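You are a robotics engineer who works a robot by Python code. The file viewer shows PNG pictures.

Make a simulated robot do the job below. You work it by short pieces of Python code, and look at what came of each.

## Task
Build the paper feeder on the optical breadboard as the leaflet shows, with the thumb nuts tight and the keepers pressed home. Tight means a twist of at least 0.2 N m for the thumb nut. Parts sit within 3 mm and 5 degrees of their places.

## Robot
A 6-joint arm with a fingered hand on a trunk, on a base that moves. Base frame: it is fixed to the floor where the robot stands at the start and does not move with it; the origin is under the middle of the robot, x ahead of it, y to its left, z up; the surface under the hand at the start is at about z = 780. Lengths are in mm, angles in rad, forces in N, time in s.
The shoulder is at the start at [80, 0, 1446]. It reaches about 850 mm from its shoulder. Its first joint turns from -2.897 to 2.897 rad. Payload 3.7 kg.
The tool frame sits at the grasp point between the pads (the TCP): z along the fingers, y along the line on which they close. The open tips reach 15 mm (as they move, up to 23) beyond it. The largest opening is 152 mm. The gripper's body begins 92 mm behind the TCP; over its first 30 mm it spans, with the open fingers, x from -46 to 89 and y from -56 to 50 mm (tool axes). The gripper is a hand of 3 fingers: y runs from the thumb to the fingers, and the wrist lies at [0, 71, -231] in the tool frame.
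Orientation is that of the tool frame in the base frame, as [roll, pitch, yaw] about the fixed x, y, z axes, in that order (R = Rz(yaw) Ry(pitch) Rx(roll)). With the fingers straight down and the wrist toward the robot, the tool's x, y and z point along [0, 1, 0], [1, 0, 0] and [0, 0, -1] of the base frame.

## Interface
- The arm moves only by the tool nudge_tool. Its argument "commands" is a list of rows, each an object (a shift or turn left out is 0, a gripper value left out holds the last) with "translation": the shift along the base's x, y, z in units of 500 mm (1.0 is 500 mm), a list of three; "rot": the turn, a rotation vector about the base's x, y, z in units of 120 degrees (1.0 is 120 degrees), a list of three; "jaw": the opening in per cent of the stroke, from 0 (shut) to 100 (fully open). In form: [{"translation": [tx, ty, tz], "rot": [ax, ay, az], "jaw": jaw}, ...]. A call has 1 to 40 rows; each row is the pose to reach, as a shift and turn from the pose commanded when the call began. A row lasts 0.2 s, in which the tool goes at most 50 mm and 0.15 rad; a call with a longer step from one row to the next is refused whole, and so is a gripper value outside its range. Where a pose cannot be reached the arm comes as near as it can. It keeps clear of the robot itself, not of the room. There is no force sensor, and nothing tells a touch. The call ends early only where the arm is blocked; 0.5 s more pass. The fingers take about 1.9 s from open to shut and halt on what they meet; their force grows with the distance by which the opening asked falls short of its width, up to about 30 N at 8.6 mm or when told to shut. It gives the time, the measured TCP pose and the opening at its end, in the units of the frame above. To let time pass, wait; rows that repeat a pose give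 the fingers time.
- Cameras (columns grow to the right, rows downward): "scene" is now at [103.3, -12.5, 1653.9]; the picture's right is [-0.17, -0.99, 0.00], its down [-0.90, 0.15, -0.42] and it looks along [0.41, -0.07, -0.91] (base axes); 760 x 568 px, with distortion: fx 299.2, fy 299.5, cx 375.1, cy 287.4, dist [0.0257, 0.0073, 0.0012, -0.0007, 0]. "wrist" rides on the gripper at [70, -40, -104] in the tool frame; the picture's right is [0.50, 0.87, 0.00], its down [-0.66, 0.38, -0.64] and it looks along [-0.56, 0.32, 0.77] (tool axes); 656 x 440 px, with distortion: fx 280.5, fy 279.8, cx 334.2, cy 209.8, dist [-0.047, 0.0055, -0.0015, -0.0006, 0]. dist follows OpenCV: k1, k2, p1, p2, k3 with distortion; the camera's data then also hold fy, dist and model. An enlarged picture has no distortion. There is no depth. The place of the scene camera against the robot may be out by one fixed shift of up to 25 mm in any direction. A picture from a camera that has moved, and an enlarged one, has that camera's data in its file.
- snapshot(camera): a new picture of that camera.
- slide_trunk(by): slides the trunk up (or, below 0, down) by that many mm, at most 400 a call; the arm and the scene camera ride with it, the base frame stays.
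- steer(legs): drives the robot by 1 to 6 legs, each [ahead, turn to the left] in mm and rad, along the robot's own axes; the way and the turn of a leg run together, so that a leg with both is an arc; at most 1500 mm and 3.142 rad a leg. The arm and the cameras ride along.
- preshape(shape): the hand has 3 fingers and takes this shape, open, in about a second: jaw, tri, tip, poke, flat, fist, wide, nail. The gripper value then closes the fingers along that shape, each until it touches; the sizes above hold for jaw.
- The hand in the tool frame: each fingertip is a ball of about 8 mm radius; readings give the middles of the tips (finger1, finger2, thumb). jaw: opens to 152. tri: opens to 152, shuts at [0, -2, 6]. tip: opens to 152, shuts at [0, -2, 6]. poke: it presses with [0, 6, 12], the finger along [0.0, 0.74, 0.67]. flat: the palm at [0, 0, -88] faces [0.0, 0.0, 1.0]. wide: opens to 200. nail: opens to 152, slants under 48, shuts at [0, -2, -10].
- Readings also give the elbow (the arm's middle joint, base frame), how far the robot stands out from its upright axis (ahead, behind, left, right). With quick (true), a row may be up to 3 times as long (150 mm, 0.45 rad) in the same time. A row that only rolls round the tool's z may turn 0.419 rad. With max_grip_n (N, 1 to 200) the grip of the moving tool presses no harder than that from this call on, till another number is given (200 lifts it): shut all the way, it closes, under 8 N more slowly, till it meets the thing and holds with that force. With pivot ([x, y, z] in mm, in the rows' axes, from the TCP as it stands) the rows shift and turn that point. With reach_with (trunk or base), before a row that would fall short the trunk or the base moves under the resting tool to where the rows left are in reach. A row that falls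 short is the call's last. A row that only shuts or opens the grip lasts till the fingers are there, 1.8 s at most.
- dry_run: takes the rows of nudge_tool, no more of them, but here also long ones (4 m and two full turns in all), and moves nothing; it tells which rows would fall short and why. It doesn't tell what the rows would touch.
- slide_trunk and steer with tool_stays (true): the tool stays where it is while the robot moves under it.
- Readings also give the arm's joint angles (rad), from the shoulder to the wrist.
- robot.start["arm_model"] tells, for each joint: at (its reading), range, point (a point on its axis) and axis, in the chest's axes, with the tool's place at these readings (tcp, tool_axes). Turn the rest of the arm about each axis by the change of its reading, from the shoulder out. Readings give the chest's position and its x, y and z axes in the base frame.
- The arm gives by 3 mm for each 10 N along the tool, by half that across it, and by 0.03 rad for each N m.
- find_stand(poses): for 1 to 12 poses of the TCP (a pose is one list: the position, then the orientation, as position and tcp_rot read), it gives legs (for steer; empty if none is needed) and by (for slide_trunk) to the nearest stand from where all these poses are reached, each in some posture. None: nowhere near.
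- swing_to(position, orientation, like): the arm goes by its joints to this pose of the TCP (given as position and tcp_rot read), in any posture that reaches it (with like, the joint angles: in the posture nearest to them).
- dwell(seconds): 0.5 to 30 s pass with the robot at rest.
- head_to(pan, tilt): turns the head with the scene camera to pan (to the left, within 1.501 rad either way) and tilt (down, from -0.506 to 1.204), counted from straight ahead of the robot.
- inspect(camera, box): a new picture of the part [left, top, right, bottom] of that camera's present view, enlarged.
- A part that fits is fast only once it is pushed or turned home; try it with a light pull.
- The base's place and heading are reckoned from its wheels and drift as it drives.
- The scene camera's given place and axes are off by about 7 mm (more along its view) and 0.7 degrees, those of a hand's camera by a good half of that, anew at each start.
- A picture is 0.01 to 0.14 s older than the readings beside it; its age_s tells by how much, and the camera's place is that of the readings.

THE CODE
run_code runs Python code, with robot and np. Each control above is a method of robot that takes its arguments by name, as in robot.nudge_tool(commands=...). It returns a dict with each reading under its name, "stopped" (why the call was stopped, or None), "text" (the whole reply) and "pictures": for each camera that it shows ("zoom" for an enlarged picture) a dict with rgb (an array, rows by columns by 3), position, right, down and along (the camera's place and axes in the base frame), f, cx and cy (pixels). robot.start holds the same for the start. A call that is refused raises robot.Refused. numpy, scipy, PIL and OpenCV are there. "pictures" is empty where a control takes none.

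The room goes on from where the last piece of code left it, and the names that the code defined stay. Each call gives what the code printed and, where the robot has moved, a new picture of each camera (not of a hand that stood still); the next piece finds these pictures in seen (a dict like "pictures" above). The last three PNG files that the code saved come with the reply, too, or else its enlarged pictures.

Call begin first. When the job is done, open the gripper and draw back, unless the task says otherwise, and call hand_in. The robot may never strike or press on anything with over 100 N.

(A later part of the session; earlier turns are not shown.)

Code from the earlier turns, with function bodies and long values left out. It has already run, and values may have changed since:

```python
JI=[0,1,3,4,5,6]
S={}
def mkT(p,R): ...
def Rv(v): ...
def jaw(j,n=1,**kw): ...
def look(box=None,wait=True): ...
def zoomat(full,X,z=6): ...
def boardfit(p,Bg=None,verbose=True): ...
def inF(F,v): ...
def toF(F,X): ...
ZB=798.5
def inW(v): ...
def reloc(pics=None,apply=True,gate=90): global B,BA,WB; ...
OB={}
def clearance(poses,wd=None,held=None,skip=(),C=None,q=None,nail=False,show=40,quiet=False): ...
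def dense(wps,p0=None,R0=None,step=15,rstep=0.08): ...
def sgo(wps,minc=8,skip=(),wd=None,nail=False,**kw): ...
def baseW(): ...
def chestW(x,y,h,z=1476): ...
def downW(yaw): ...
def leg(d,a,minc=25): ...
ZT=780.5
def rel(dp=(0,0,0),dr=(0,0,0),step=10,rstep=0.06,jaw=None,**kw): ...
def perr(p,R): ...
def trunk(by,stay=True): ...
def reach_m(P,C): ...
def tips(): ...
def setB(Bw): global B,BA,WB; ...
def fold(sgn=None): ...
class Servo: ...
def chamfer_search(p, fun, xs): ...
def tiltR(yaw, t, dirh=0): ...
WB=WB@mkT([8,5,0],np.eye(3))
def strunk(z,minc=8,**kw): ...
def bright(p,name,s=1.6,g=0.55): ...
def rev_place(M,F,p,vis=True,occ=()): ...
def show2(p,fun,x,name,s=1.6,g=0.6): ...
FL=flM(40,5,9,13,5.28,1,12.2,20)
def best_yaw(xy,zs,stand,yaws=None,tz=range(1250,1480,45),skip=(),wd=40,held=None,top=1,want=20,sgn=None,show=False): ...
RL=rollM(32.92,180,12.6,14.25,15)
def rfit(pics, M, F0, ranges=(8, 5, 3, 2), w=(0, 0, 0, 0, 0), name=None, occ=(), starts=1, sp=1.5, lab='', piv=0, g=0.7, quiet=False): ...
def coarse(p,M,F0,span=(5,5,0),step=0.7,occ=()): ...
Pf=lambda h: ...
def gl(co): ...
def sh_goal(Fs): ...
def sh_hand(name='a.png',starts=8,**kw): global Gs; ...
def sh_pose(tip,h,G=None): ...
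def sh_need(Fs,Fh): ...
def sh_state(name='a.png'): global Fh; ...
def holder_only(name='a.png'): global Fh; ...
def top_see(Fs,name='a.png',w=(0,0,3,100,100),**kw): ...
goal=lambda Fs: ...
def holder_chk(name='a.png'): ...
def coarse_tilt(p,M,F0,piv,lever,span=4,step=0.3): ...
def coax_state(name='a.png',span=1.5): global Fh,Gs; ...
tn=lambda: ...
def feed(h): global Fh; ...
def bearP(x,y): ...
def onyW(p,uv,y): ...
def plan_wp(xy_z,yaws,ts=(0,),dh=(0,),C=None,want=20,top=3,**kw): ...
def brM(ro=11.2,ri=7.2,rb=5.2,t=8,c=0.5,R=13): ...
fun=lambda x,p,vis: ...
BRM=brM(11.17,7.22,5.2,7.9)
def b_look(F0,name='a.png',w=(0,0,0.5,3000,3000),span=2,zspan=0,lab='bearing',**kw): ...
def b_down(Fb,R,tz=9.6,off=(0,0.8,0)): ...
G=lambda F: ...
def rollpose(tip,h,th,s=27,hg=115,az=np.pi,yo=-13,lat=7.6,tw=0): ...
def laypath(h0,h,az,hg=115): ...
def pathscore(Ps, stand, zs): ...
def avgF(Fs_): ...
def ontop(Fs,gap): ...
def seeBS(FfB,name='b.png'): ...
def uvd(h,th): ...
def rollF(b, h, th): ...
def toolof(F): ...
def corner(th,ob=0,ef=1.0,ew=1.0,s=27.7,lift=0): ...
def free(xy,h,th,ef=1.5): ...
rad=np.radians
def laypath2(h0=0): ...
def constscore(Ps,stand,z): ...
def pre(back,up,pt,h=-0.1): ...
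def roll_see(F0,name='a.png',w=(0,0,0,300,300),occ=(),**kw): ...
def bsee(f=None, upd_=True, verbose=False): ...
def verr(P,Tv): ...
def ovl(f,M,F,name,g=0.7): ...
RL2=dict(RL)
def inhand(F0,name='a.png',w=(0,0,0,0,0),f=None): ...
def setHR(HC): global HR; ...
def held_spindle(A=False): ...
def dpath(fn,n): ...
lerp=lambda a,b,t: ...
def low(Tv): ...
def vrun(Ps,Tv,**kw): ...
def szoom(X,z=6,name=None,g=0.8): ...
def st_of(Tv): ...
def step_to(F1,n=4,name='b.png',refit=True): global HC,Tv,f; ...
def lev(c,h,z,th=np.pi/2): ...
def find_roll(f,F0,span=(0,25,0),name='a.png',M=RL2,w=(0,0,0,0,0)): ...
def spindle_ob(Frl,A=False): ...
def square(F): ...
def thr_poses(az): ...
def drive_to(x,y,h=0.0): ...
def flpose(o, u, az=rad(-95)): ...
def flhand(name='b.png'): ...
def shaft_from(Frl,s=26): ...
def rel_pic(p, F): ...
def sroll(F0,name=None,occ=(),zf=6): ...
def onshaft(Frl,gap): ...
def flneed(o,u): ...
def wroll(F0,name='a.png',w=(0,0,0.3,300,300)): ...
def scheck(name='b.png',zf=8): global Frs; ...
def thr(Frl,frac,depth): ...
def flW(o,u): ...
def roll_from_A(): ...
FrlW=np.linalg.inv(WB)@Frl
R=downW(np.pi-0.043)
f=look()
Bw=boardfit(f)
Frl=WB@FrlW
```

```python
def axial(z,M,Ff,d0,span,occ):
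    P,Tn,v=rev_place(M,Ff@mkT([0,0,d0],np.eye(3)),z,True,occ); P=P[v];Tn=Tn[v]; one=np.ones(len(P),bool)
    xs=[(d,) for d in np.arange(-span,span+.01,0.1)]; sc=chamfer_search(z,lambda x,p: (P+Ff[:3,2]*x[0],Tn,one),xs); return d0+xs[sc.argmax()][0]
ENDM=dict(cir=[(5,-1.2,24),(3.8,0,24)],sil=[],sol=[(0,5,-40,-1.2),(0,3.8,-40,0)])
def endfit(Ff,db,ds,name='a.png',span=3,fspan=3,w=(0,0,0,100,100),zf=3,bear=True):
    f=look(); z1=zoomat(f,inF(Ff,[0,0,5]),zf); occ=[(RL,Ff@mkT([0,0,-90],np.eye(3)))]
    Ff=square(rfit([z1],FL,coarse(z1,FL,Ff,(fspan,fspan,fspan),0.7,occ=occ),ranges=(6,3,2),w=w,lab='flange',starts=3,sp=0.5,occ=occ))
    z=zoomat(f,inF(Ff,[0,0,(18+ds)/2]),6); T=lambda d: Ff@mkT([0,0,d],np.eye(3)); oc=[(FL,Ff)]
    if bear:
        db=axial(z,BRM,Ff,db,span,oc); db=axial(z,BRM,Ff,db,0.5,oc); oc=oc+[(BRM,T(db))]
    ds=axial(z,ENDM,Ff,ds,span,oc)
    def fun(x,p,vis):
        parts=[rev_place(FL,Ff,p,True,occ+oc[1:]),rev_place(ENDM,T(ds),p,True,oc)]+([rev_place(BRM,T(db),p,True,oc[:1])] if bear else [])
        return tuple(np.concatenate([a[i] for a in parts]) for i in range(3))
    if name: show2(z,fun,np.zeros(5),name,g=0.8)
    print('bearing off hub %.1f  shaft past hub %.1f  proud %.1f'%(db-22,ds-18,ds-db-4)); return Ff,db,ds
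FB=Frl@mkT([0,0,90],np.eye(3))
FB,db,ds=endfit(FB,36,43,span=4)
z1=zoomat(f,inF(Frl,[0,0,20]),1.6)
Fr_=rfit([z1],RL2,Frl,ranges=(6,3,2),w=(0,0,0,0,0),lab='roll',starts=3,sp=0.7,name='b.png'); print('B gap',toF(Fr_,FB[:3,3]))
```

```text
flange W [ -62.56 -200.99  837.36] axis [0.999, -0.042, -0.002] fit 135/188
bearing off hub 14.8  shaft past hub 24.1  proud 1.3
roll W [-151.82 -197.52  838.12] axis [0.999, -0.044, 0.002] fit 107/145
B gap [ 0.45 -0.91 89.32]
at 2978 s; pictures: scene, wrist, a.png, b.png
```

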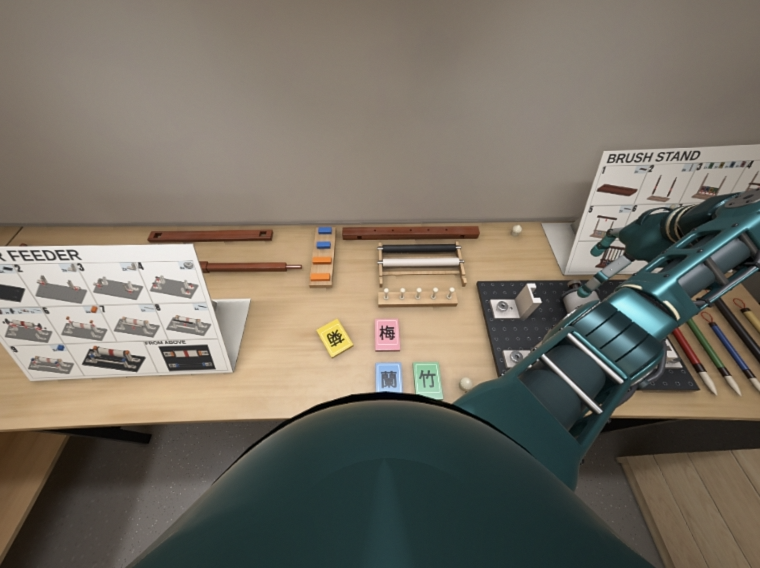

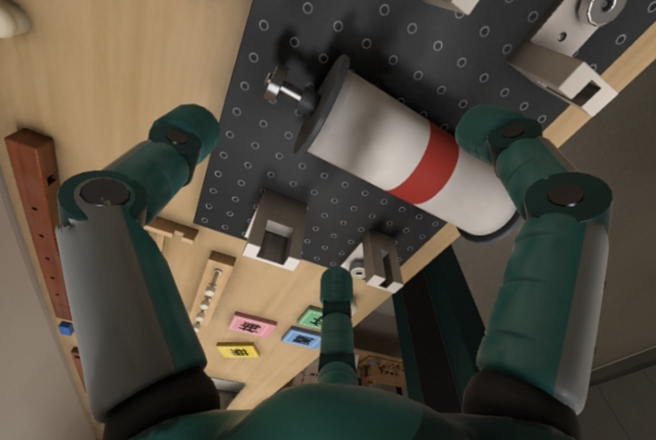

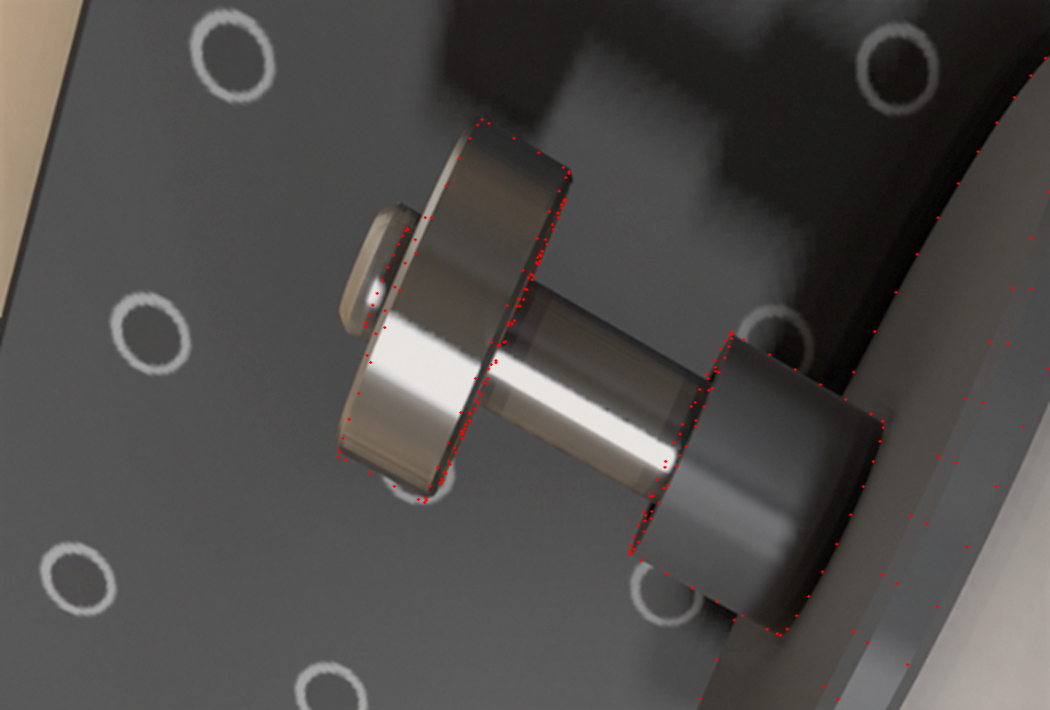

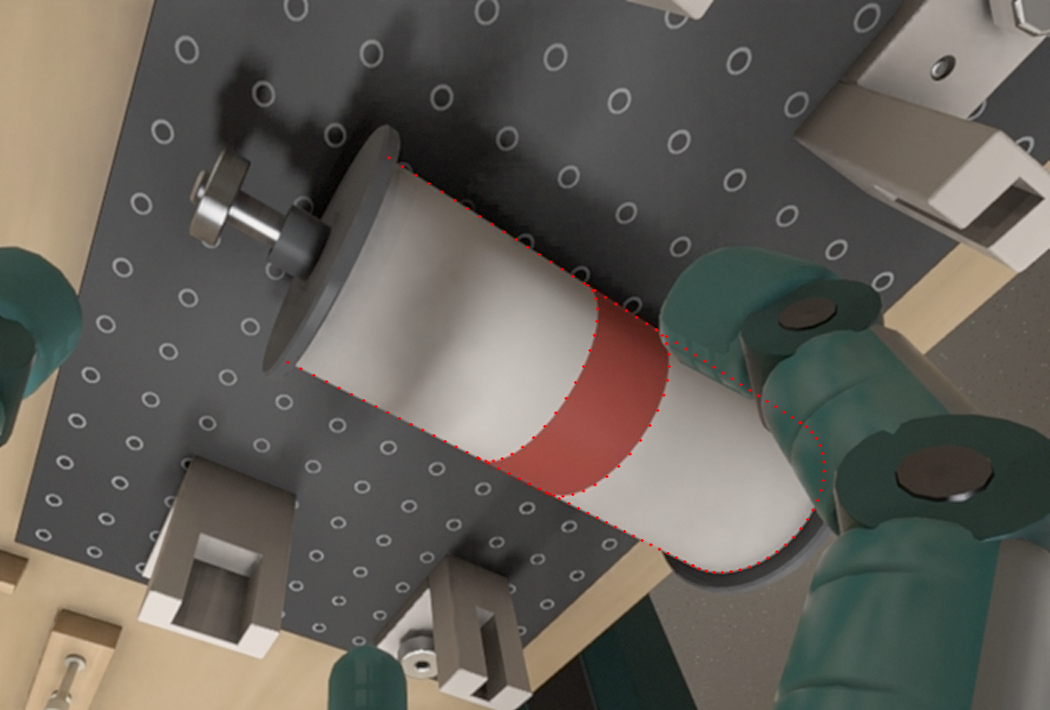

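```python
ds=44.3
def thumbP(FB,d):   # thumb pad at distance d from the flange's origin, on its axis
    a=FB[:3,2].copy(); a[2]=0; a/=np.linalg.norm(a); R_=np.array([np.cross(-a,[0,0,-1.]),-a,[0,0,-1.]]).T
    return (FB[:3,3]+a*d-R_@[0,-62,6],R_)
P=thumbP(FB,ds+8)
OB['shaft']=('b',FrlW@mkT([0,0,10],np.eye(3)),np.array([13,13,124.]))
sgo([(P[0]+[0,0,55],P[1]),(P[0]+[0,0,22],P[1])],step=12,minc=4)
FB,db,ds_=endfit(FB,db,44.3,span=1.5,fspan=2); tips(); print(perr(*thumbP(FB,ds+8)))
clearance(dense([thumbP(FB,ds+8),thumbP(FB,27)]),skip=('shaft',))
```

```text
clear: shaft 8(th0@5), roll 17(f20@5), TR 26(f11@5), flB 39(f20@5)
flange W [ -61.86 -201.04  837.72] axis [0.999, -0.042, -0.0] fit 143/193
bearing off hub 14.9  shaft past hub 26.4  proud 3.5
118.5 [[58.3, 34.1, 6.5], [-59.4, 34.3, 6.2], [0.0, -68.2, 6.4]]
(array([  1.07,   0.4 , -21.3 ]), array([0.  , 0.  , 0.01]))
clear: flB 15(th1@3), roll 16(f21@3), TR 26(f11@1), board 31(f10@1)
at 2981 s; pictures: scene, wrist, a.png
```

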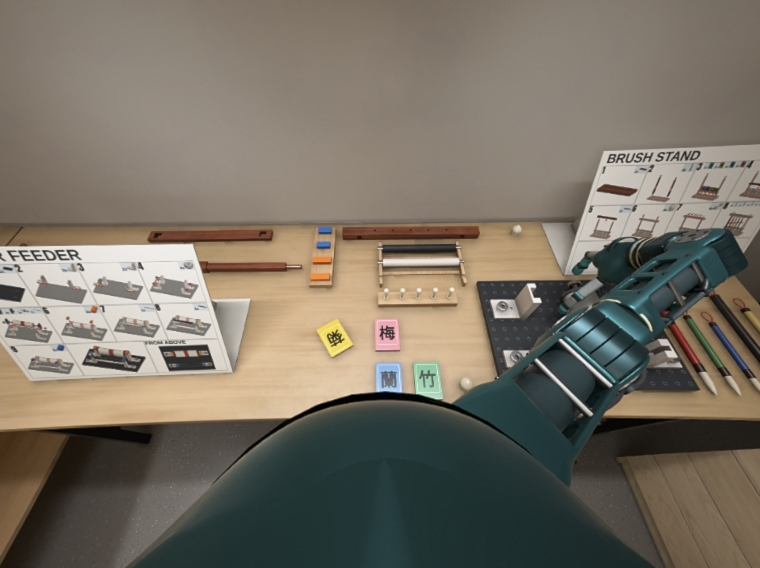

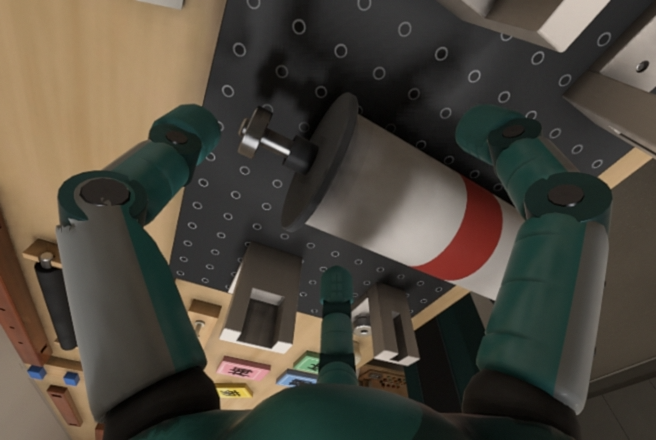

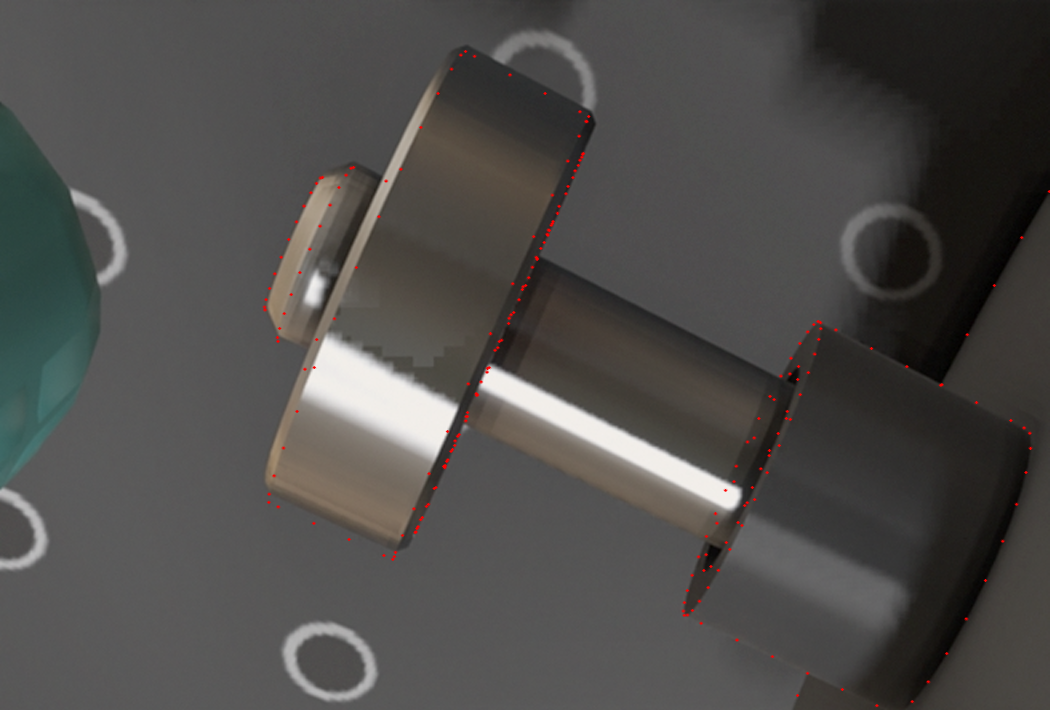

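```python
sv=Servo(); ub=FB[:3,2].copy(); ub[2]=0
sv.see(*perr(*thumbP(FB,0))); sv.move(ub*(ds+7),step=4)
FB,db,ds=endfit(FB,db,44.3,span=1.5,fspan=1.5,name='b.png'); sv.see(*perr(*thumbP(FB,0))); print(FB[:3,:3].T@perr(*thumbP(FB,0))[0])
sv.move(ub*35,step=1.2)
FB,db,ds=endfit(FB,27.6,35,span=3,fspan=1.5,name='a.png'); sv.see(*perr(*thumbP(FB,0))); print(FB[:3,:3].T@perr(*thumbP(FB,0))[0]); tips()
```

```text
flange W [ -62.5  -200.99  837.11] axis [0.999, -0.044, 0.001] fit 127/195
bearing off hub 14.9  shaft past hub 26.4  proud 3.5
[ -0.13  -0.67 -52.03]
flange W [ -62.13 -201.1   837.58] axis [0.999, -0.044, 0.002] fit 105/168
bearing off hub 3.4  shaft past hub 14.1  proud 2.7
[ -0.66   1.26 -35.4 ]
120.3 [[58.3, 34.1, 6.5], [-59.4, 34.3, 6.2], [-0.6, -68.0, 5.2]]
at 2987 s; pictures: scene, wrist, b.png, a.png
```

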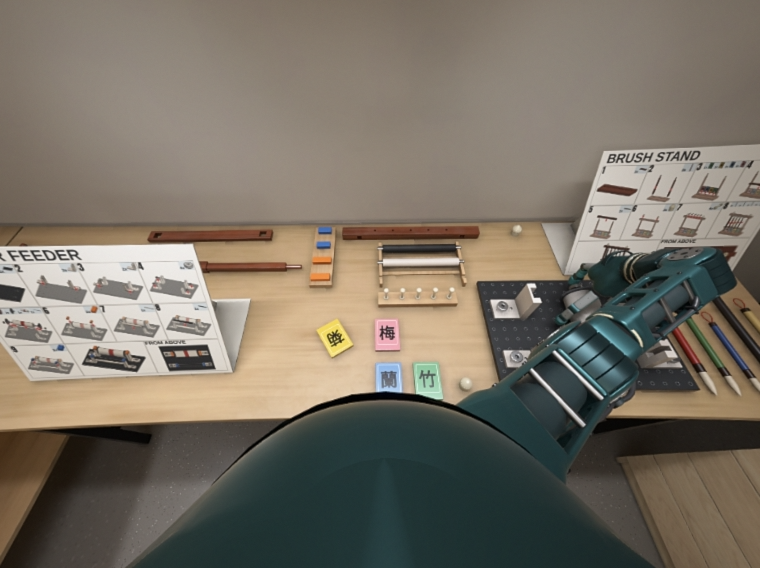

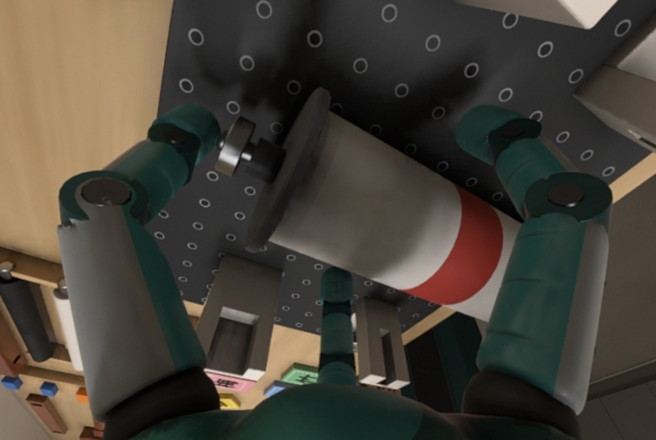

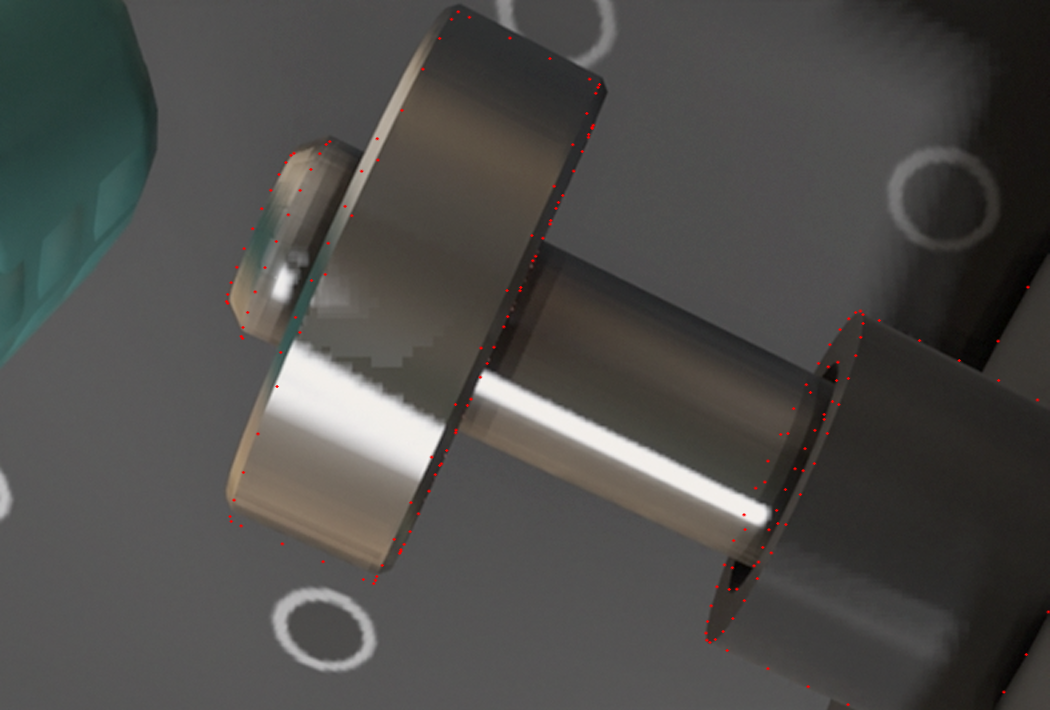

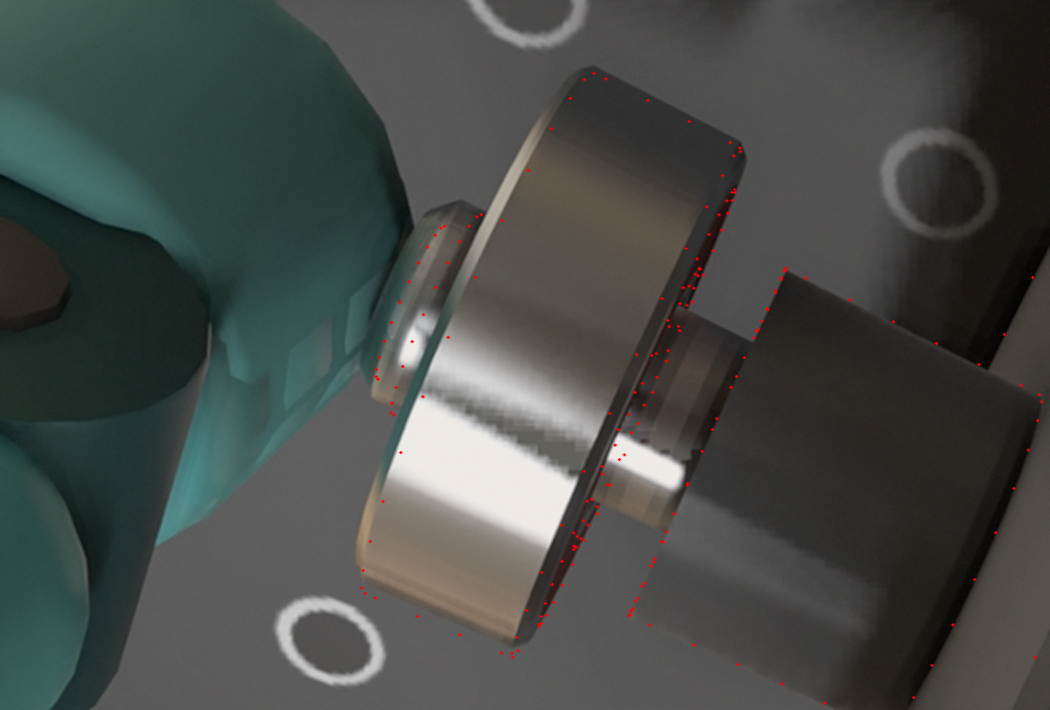

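```python
sv.move(ub*(35.2-4.2),step=0.7)
FB,db,ds=endfit(FB,22.3,29,span=1.5,fspan=1.5,name='a.png'); sv.see(*perr(*thumbP(FB,0))); print(FB[:3,:3].T@perr(*thumbP(FB,0))[0])
```

```text
flange W [ -62.95 -201.43  837.07] axis [0.999, -0.045, 0.002] fit 97/152
bearing off hub -0.1  shaft past hub 10.1  proud 2.2
[ -0.19  -0.57 -30.79]
at 2989 s; pictures: scene, wrist, a.png
```

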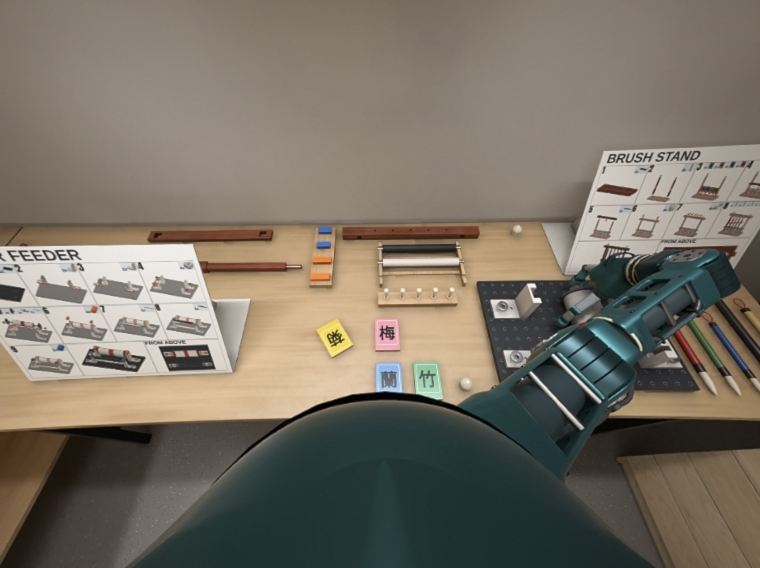

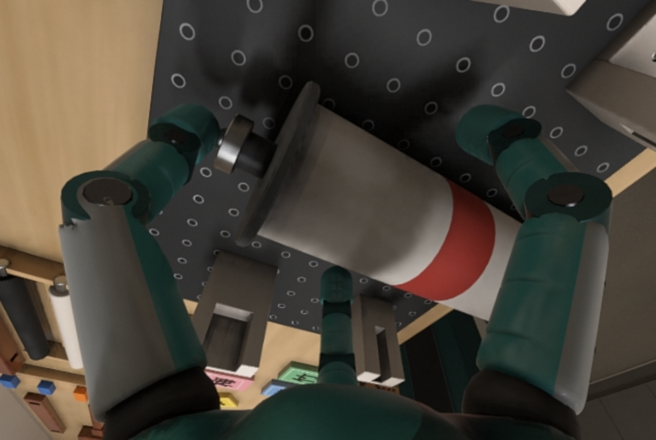

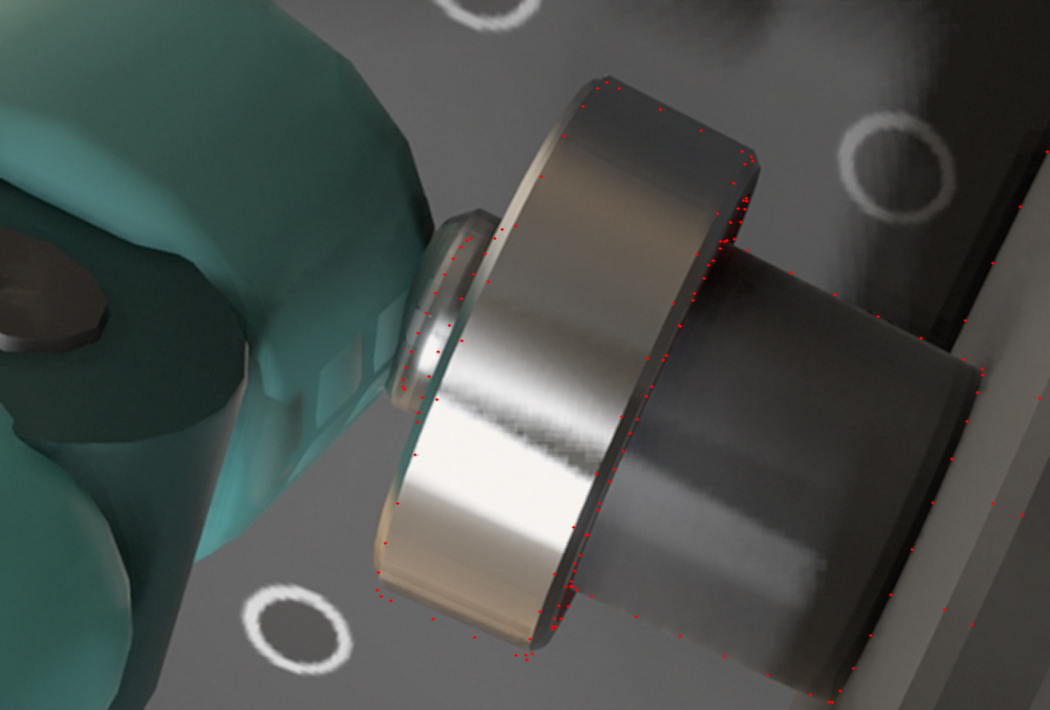

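```python
rel(-ub*1.0,step=0.4)
FB,db,ds=endfit(FB,22,28,span=1.0,fspan=1.0,name='b.png')
rel(ub*8,step=2)
FB,db,ds=endfit(FB,22,28,span=1.2,fspan=1.0,name='a.png')
```

```text
flange W [ -62.79 -200.85  837.23] axis [0.999, -0.044, 0.002] fit 95/152
bearing off hub -0.1  shaft past hub 9.3  proud 1.4
flange W [ -62.99 -200.8   836.59] axis [0.999, -0.044, 0.001] fit 122/182
bearing off hub 0.1  shaft past hub 10.0  proud 1.9
at 2992 s; pictures: scene, wrist, b.png, a.png
```

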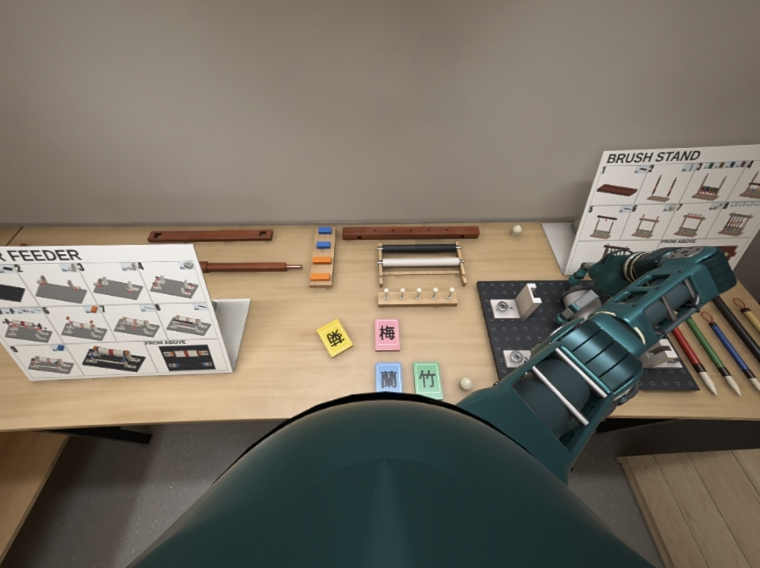

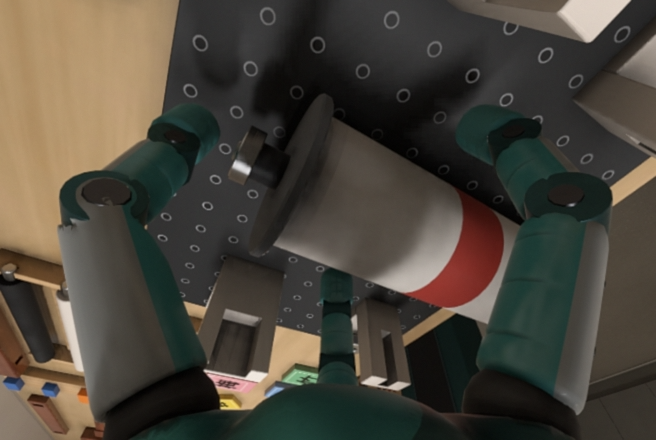

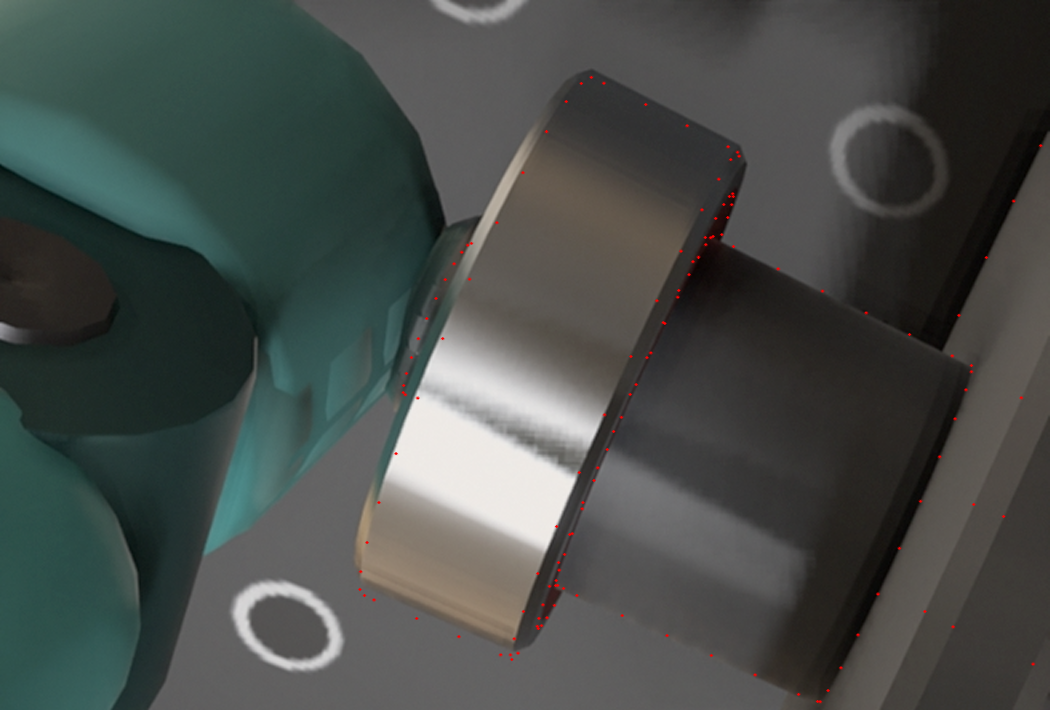

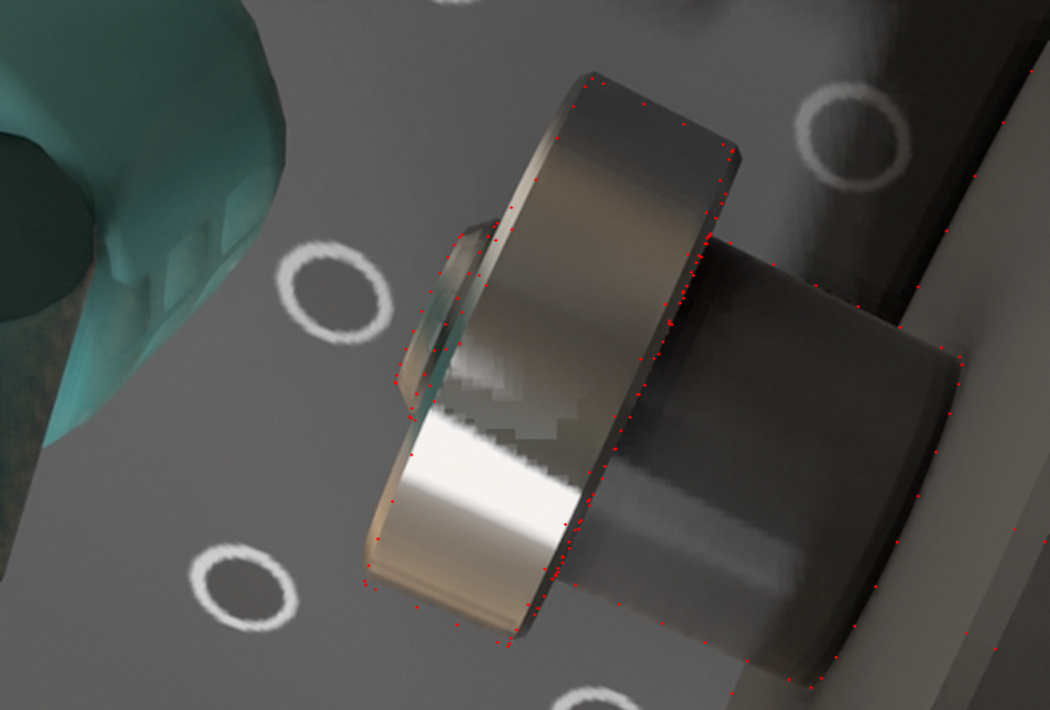

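```python
rel([0,0,70],step=14); spindle_ob(Frl,True)
sgo([(inW([-120,-200,935]),R),(inW([-285,-195,935]),R)],step=25); print(S['q'][JI])
FA=Frl@mkT([0,0,-90],Rv(np.array([np.pi,0,0])))
FA,_,dsA=endfit(FA,22,27.5,span=2,fspan=3,bear=False)
f=look(); z1=zoomat(f,inF(Frl,[0,0,-30]),1.8)
RL3=dict(RL); RL3['cir']=[c for c in RL['cir'] if abs(c[1])<80]
Fr_=rfit([z1],RL3,Frl,ranges=(6,3,2),w=(0,0,0,0,0),lab='roll',starts=3,sp=0.7,name='b.png'); print('A gap',toF(Fr_,FA[:3,3]))
```

```text
clear: flB 38(th0@0)
[ 1.34  0.75  1.52  0.73 -1.95  2.21]
flange W [-242.82 -192.54  836.53] axis [-0.999, 0.044, 0.002] fit 96/118
bearing off hub 0.0  shaft past hub 10.4  proud 2.4
roll W [-153.21 -196.93  837.45] axis [0.999, -0.039, -0.009] fit 65/118
A gap [  0.87  -1.69 -89.7 ]
at 2997 s; pictures: scene, wrist, a.png, b.png
```

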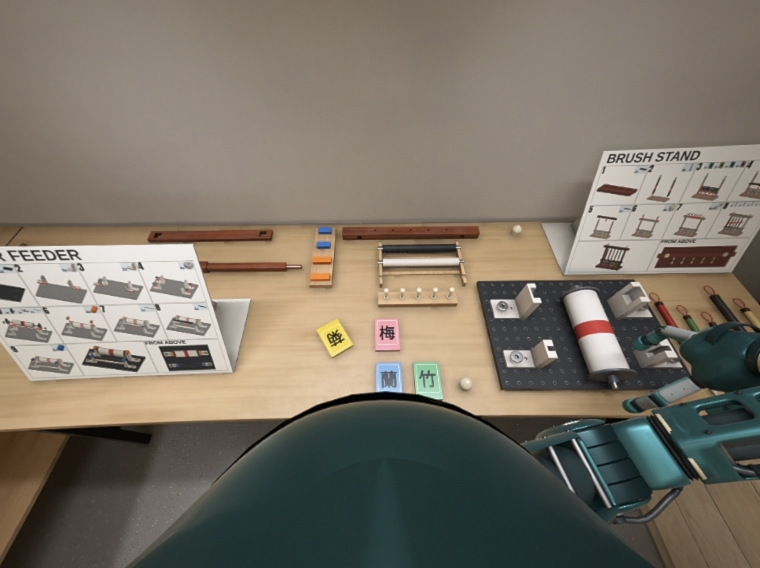

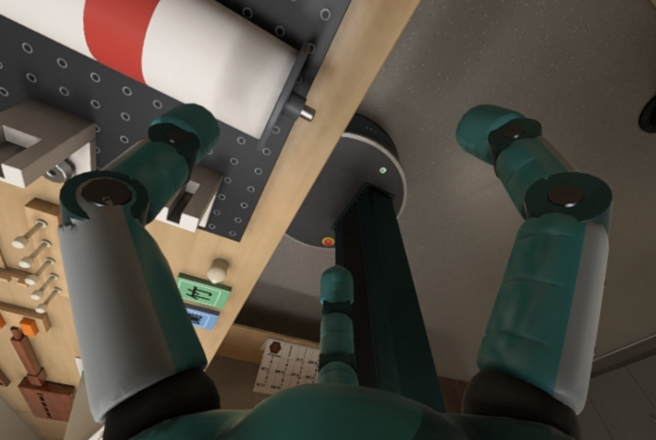

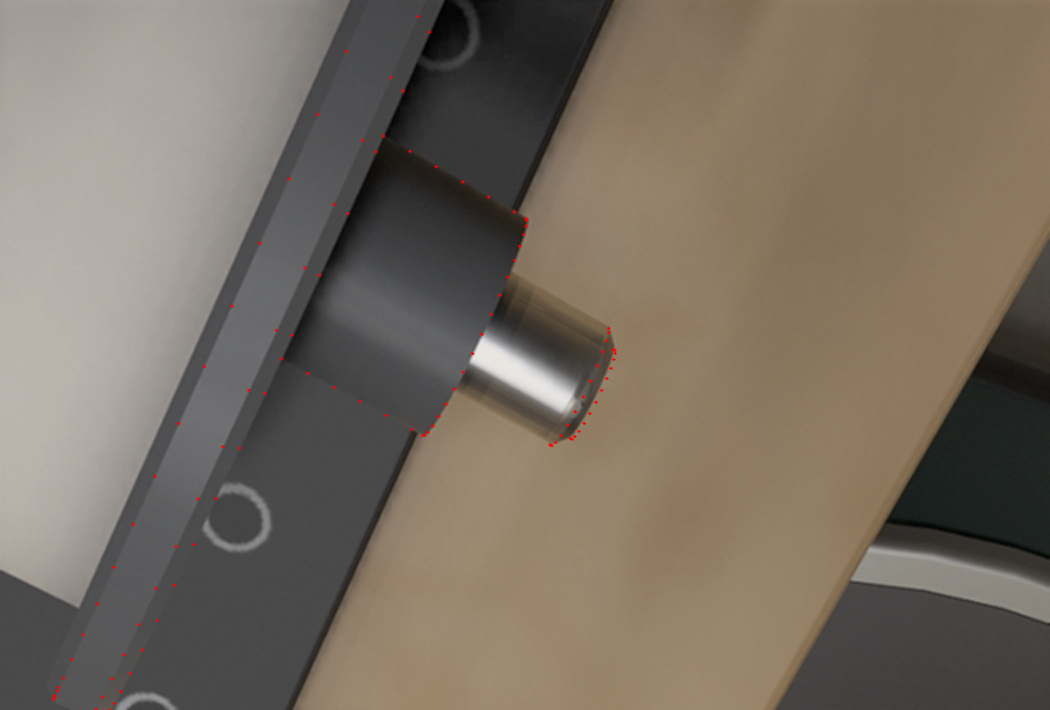

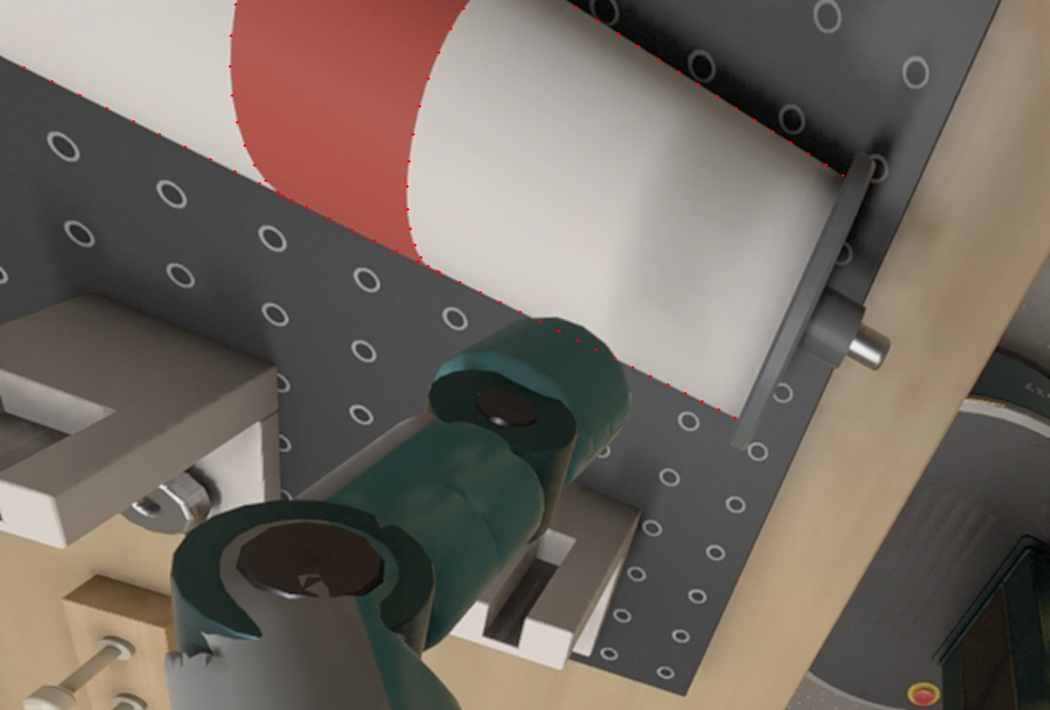

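```python
FrlW=np.linalg.inv(WB)@square(Frl); FAW=np.linalg.inv(WB)@FA
sgo([(inW([-240,-150,980]),downW(-3.0))],step=25); strunk(1400)
jaw(30); fold()
for n in ['bear2','leaf1','leaf1b','gus0','gus1','post2','plate','tenon','desk2']:
    o=OB[n]; print(n,[np.round(a,1).tolist() if not isinstance(a,str) else a for a in o])
def nailP(xy,o): 
    yw,t=o; return [(inW([xy[0],xy[1],z]),downW(yw)) for z in (880,830,ZT-2)]
out=[]
for st_ in [(-285,940,0.25),(-400,940,0.25),(-500,940,0.0),(-560,940,0.0),(-500,860,0),(-450,800,0)]:
  for sg in (-1,1):
    r_=[]
    for yw in np.arange(-3.1,3.15,0.15):
        Ps=nailP((-88,1056),(yw,0))
        for z in range(1250,1480,45):
            C=chestW(*st_,z); ms=[reach_m(P,C) for P in Ps]; m=min(a[0] for a in ms)
            if m>0.1 and all(sg*a[1][6]<0 for a in ms): r_.append((round(clearance(Ps,C=C,wd=38,nail=True,skip=('bear2','table'),quiet=True),1),round(m,2),round(yw,2),z))
    print(st_,sg,[tuple(map(float,a)) for a in sorted(r_,reverse=True)[:3]])
```

```text
clear: 
wp [ 273. -568.  980.] q [ 1.23  0.79  1.64  0.82 -2.1   2.31] marg -0.10 elbow [ 167. -375. 1034.] wrist [ 202. -568. 1211.]
margin -0.10 jump 0.03
Traceback (most recent call last):
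  File "code313", line 2, in <module>
    sgo([(inW([-240,-150,980]),downW(-3.0))],step=25); strunk(1400)
    ~~~^^^^^^^^^^^^^^^^^^^^^^^^^^^^^^^^^^^^^^^^^^^^^^
  File "code42", line 52, in sgo
    return go(wps,**kw)
  File "code10", line 23, in go
    check(wps); raise Exception('path infeasible')
                ^^^^^^^^^^^^^^^^^^^^^^^^^^^^^^^^^^
Exception: path infeasible
at 2997 s; pictures: none, as the robot has not moved
```

```python
trunk(120,False); jaw(30); fold()
for n in ['bear2','leaf1','leaf1b','gus0','gus1','post2','plate','tenon','desk2']:
    o=OB[n]; print(n,[np.round(a,1).tolist() if not isinstance(a,str) else a for a in o])
def nailP(xy,o): 
    yw,t=o; return [(inW([xy[0],xy[1],z]),downW(yw)) for z in (880,830,ZT-2)]
for st_ in [(-285,940,0.25),(-400,940,0.25),(-500,940,0.0),(-560,940,0.0),(-500,860,0),(-450,800,0)]:
  for sg in (-1,1):
    r_=[]
    for yw in np.arange(-3.1,3.15,0.15):
        Ps=nailP((-88,1056),(yw,0))
        for z in range(1250,1480,45):
            C=chestW(*st_,z); ms=[reach_m(P,C) for P in Ps]; m=min(a[0] for a in ms)
            if m>0.1 and all(sg*a[1][6]<0 for a in ms): r_.append((round(clearance(Ps,C=C,wd=38,nail=True,skip=('bear2','table'),quiet=True),1),round(m,2),round(yw,2),z))
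    print(st_,sg,[tuple(map(float,a)) for a in sorted(r_,reverse=True)[:3]])
```

```text
clear: 
bear2 ['c', [-86.0, 1058.0, 783.0], 13, 6.0]
leaf1 ['b', [[0.9, 0.0, 0.5, -141.0], [0.0, 1.0, 0.0, 810.0], [-0.5, 0.0, 0.9, 922.5], [0.0, 0.0, 0.0, 1.0]], [3.0, 215.0, 159.3]]
leaf1b ['b', [[1.0, 0.0, 0.0, -120.0], [0.0, 1.0, 0.0, 812.5], [0.0, 0.0, 1.0, 780.8], [0.0, 0.0, 0.0, 1.0]], [96.0, 212.5, 3.8]]
gus0 ['b', [[1.0, -0.0, -0.3, -89.7], [0.0, 1.0, -0.0, 687.0], [0.3, 0.0, 1.0, 870.6], [0.0, 0.0, 0.0, 1.0]], [30.0, 8.0, 110.0]]
gus1 ['b', [[1.0, -0.0, -0.3, -89.7], [0.0, 1.0, -0.0, 935.0], [0.3, 0.0, 1.0, 870.6], [0.0, 0.0, 0.0, 1.0]], [30.0, 8.0, 110.0]]
post2 ['b', [[1.0, 0.0, 0.0, -34.5], [0.0, 1.0, 0.0, 1251.5], [0.0, 0.0, 1.0, 791.0], [0.0, 0.0, 0.0, 1.0]], [150.5, 14.5, 14.0]]
plate ['b', [[1.0, 0.0, 0.0, 70.0], [-0.0, 1.0, -0.0, 1030.0], [-0.0, 0.0, 1.0, 790.0], [0.0, 0.0, 0.0, 1.0]], [61, 182, 18]]
tenon ['b', [[1.0, 0.0, 0.0, 137.8], [0.0, 1.0, 0.0, 1253.0], [0.0, 0.0, 1.0, 787.0], [0.0, 0.0, 0.0, 1.0]], [22.8, 6.0, 10.0]]
desk2 ['b', [[1.0, 0.0, 0.0, -781.0], [0.0, 1.0, 0.0, 1653.0], [0.0, 0.0, 1.0, 763.5], [0.0, 0.0, 0.0, 1.0]], [1019.0, 347.0, 18.0]]
(-285, 940, 0.25) -1 []
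(-285, 940, 0.25) 1 []
(-400, 940, 0.25) -1 []
(-400, 940, 0.25) 1 []
(-500, 940, 0.0) -1 [(-27.6, 0.1, -2.65, 1475.0), (-30.4, 0.13, -2.5, 1295.0), (-30.4, 0.11, -2.5, 1475.0)]
(-500, 940, 0.0) 1 [(-17.1, 0.31, 2.0, 1475.0), (-17.1, 0.28, 2.15, 1475.0), (-17.1, 0.28, 2.15, 1430.0)]
(-560, 940, 0.0) -1 [(-27.6, 0.17, -2.65, 1475.0), (-27.6, 0.13, -2.65, 1430.0), (-27.6, 0.1, -2.65, 1385.0)]
(-560, 940, 0.0) 1 [(-17.1, 0.42, 2.15, 1430.0), (-17.1, 0.4, 2.3, 1430.0), (-17.1, 0.37, 2.45, 1430.0)]
(-500, 860, 0) -1 [(-34.1, 0.21, -2.35, 1475.0), (-34.1, 0.21, -2.35, 1430.0), (-34.1, 0.17, -2.35, 1385.0)]
(-500, 860, 0) 1 [(-17.1, 0.35, 2.45, 1430.0), (-17.1, 0.33, 2.6, 1475.0), (-17.1, 0.33, 2.3, 1430.0)]
(-450, 800, 0) -1 [(-37.4, 0.17, -2.2, 1475.0), (-37.4, 0.14, -2.2, 1430.0), (-37.4, 0.1, -2.2, 1385.0)]
(-450, 800, 0) 1 [(-17.1, 0.35, 2.6, 1430.0), (-17.1, 0.33, 2.75, 1475.0), (-17.1, 0.32, 2.75, 1430.0)]
at 3008 s; pictures: scene, wrist
```

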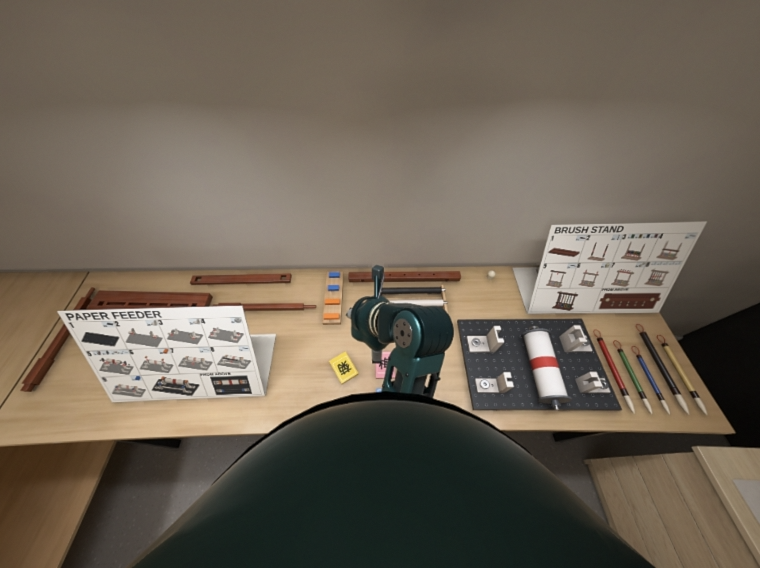

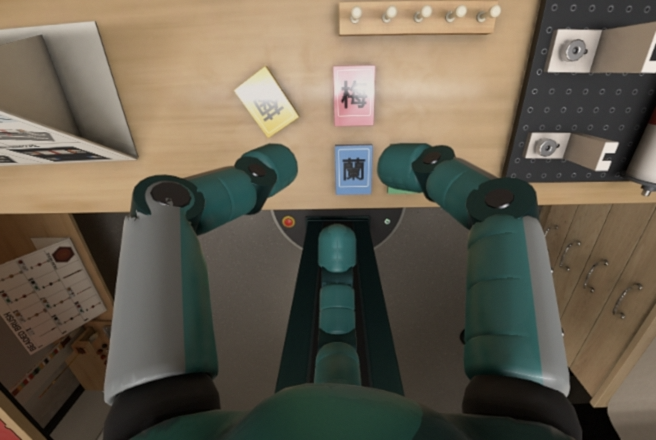

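```python
def dragP(xy,yw,fing,w,z):
    R_=downW(yw); az={'f1':30,'f2':150,'th':-90}[fing]; r=8+w/2
    return (inW([xy[0],xy[1],z])-R_@[r*np.cos(rad(az)),r*np.sin(rad(az)),15],R_)
b2=np.array([-87,1057.]); out=[]
stands=[(-560,940,0.0),(-500,940,0.0),(-620,940,0.0),(-500,860,0)]
for st_ in stands:
  for yw in np.arange(-3.1,3.15,0.15):
    for fing in ('f1','f2','th'):
      for w in (100,140):
        Ps=[dragP(b2,yw,fing,w,ZT+z) for z in (60,7)]+[dragP(b2+[0,65],yw,fing,w,ZT+7)]
        best=None
        for z in (1340,1385,1430,1475):
            C=chestW(*st_,z); ms=[reach_m(P,C) for P in Ps]; m=min(a[0] for a in ms)
            if m>0.1 and len({np.sign(a[1][6]) for a in ms})==1 and (best is None or m>best[0]): best=(m,z,C,ms[0][1][6])
        if best:
            c=clearance(Ps,C=best[2],wd=w,skip=('bear2','table','leaf1b'),quiet=True); out.append((min(c,25)/25*0.5+min(best[0],0.35),round(c),round(best[0],2),st_,round(yw,2),fing,w,best[1],-int(np.sign(best[3]))))
out.sort(reverse=True)
for sg in (1,-1):
    for o in [o for o in out if o[-1]==sg][:6]: print([float(a) if isinstance(a,np.floating) else a for a in o[1:]])
for xy in [(-87,1122),(-87,1150),(-130,1130),(-50,1130)]:
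  for st_ in stands[:2]:
    r_=[]
    for yw in np.arange(-3.1,3.15,0.15):
        Ps=nailP(xy,(yw,0))
        for z in range(1295,1480,45):
            C=chestW(*st_,z); ms=[reach_m(P,C) for P in Ps]; m=min(a[0] for a in ms)
            if m>0.15: r_.append((round(clearance(Ps,C=C,wd=38,nail=True,skip=('bear2','table'),quiet=True),1),round(m,2),round(yw,2),z,-np.sign(ms[0][1][6])))
    print(xy,st_,[[tuple(map(float,a)) for a in sorted(r_,reverse=True) if a[4]==sg][:1] for sg in (1,-1)])
```

```text
[10, 0.28, (-500, 860, 0), -2.8, 'f1', 100, 1430, 1]
[6, 0.36, (-500, 860, 0), -2.95, 'f1', 100, 1385, 1]
[17, 0.13, (-500, 860, 0), -2.65, 'f1', 100, 1475, 1]
[3, 0.39, (-500, 860, 0), -3.1, 'f1', 100, 1385, 1]
[3, 0.35, (-560, 940, 0.0), -3.1, 'f1', 100, 1430, 1]
[6, 0.24, (-500, 940, 0.0), -2.95, 'f1', 100, 1475, 1]
[8, 0.42, (-620, 940, 0.0), -2.35, 'f1', 100, 1430, -1]
[8, 0.32, (-560, 940, 0.0), -2.35, 'f1', 100, 1475, -1]
[5, 0.47, (-620, 940, 0.0), -2.2, 'f1', 100, 1385, -1]
[4, 0.47, (-620, 940, 0.0), -2.05, 'f1', 100, 1430, -1]
[13, 0.17, (-620, 940, 0.0), -2.5, 'f1', 100, 1430, -1]
[5, 0.31, (-560, 940, 0.0), -2.2, 'f1', 100, 1475, -1]
(-87, 1122) (-560, 940, 0.0) [[(28.4, 0.23, -2.95, 1475.0, 1.0)], [(12.8, 0.18, -2.5, 1475.0, -1.0)]]
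(-87, 1122) (-500, 940, 0.0) [[(28.4, 0.19, -2.95, 1475.0, 1.0)], [(2.7, 0.19, -2.35, 1475.0, -1.0)]]
(-87, 1150) (-560, 940, 0.0) [[(29.2, 0.26, -2.95, 1430.0, 1.0)], [(27.0, 0.27, -2.35, 1430.0, -1.0)]]
(-87, 1150) (-500, 940, 0.0) [[(31.8, 0.2, -2.8, 1475.0, 1.0)], [(27.0, 0.21, -2.35, 1475.0, -1.0)]]
(-130, 1130) (-560, 940, 0.0) [[(31.6, 0.25, -2.95, 1475.0, 1.0)], [(35.3, 0.25, -2.35, 1475.0, -1.0)]]
(-130, 1130) (-500, 940, 0.0) [[(33.7, 0.15, 1.85, 1475.0, 1.0)], [(6.4, 0.15, -1.9, 1295.0, -1.0)]]
(-50, 1130) (-560, 940, 0.0) [[(13.6, 0.25, 2.15, 1385.0, 1.0)], [(6.9, 0.17, -2.5, 1430.0, -1.0)]]
(-50, 1130) (-500, 940, 0.0) [[(18.4, 0.23, 2.0, 1430.0, 1.0)], [(-0.3, 0.31, -2.35, 1475.0, -1.0)]]
at 3008 s; pictures: none, as the robot has not moved
```

```python
for st_,yw,fing,w,z in [((-560,940,0),1.85,'th',100,1430),((-560,940,0),2.0,'th',140,1430),((-560,940,0),-2.95,'f1',100,1475),((-560,940,0),-2.95,'f1',140,1475),((-620,940,0),-2.35,'f1',100,1430),((-620,940,0),-2.35,'f1',140,1430),((-620,940,0),-2.2,'f1',120,1430),((-500,860,0),-2.8,'f1',120,1430)]:
    C=chestW(*st_,z); Ps=[dragP(b2,yw,fing,w,ZT+z_) for z_ in (60,7)]+[dragP(b2+[-35,55],yw,fing,w,ZT+7)]
    print(st_,yw,fing,w,[round(float(reach_m(P,C)[0]),2) for P in Ps],end=' '); clearance(Ps,C=C,wd=w,skip=('bear2','table','leaf1b'))
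```

```text
(-560, 940, 0) 1.85 th 100 [0.27, 0.42, 0.35] clear: leaf1 13(cam@1), post2 17(f20@2)
(-560, 940, 0) 2.0 th 140 [0.3, 0.49, 0.43] clear: post2 -16(f20@2), leaf1 21(cam@1)
(-560, 940, 0) -2.95 f1 100 [0.21, 0.33, 0.48] clear: plate 11(th0@1), post2 16(f20@2), leaf1 32(fore@1)
(-560, 940, 0) -2.95 f1 140 [0.27, 0.36, 0.37] clear: post2 -16(f20@2), plate -11(th0@1)
(-620, 940, 0) -2.35 f1 100 [0.46, 0.53, 0.35] clear: leaf1 15(fore@1), post2 18(th0@2)
(-620, 940, 0) -2.35 f1 140 [0.41, 0.52, 0.29] clear: post2 -14(th0@2), leaf1 30(fore@1)
(-620, 940, 0) -2.2 f1 120 [0.47, 0.52, 0.47] clear: post2 -1(th0@2), leaf1 18(fore@1)
(-500, 860, 0) -2.8 f1 120 [0.3, 0.39, 0.44] clear: post2 5(f20@2), plate 14(th0@1), leaf1 35(fore@1)
at 3008 s; pictures: none, as the robot has not moved
```

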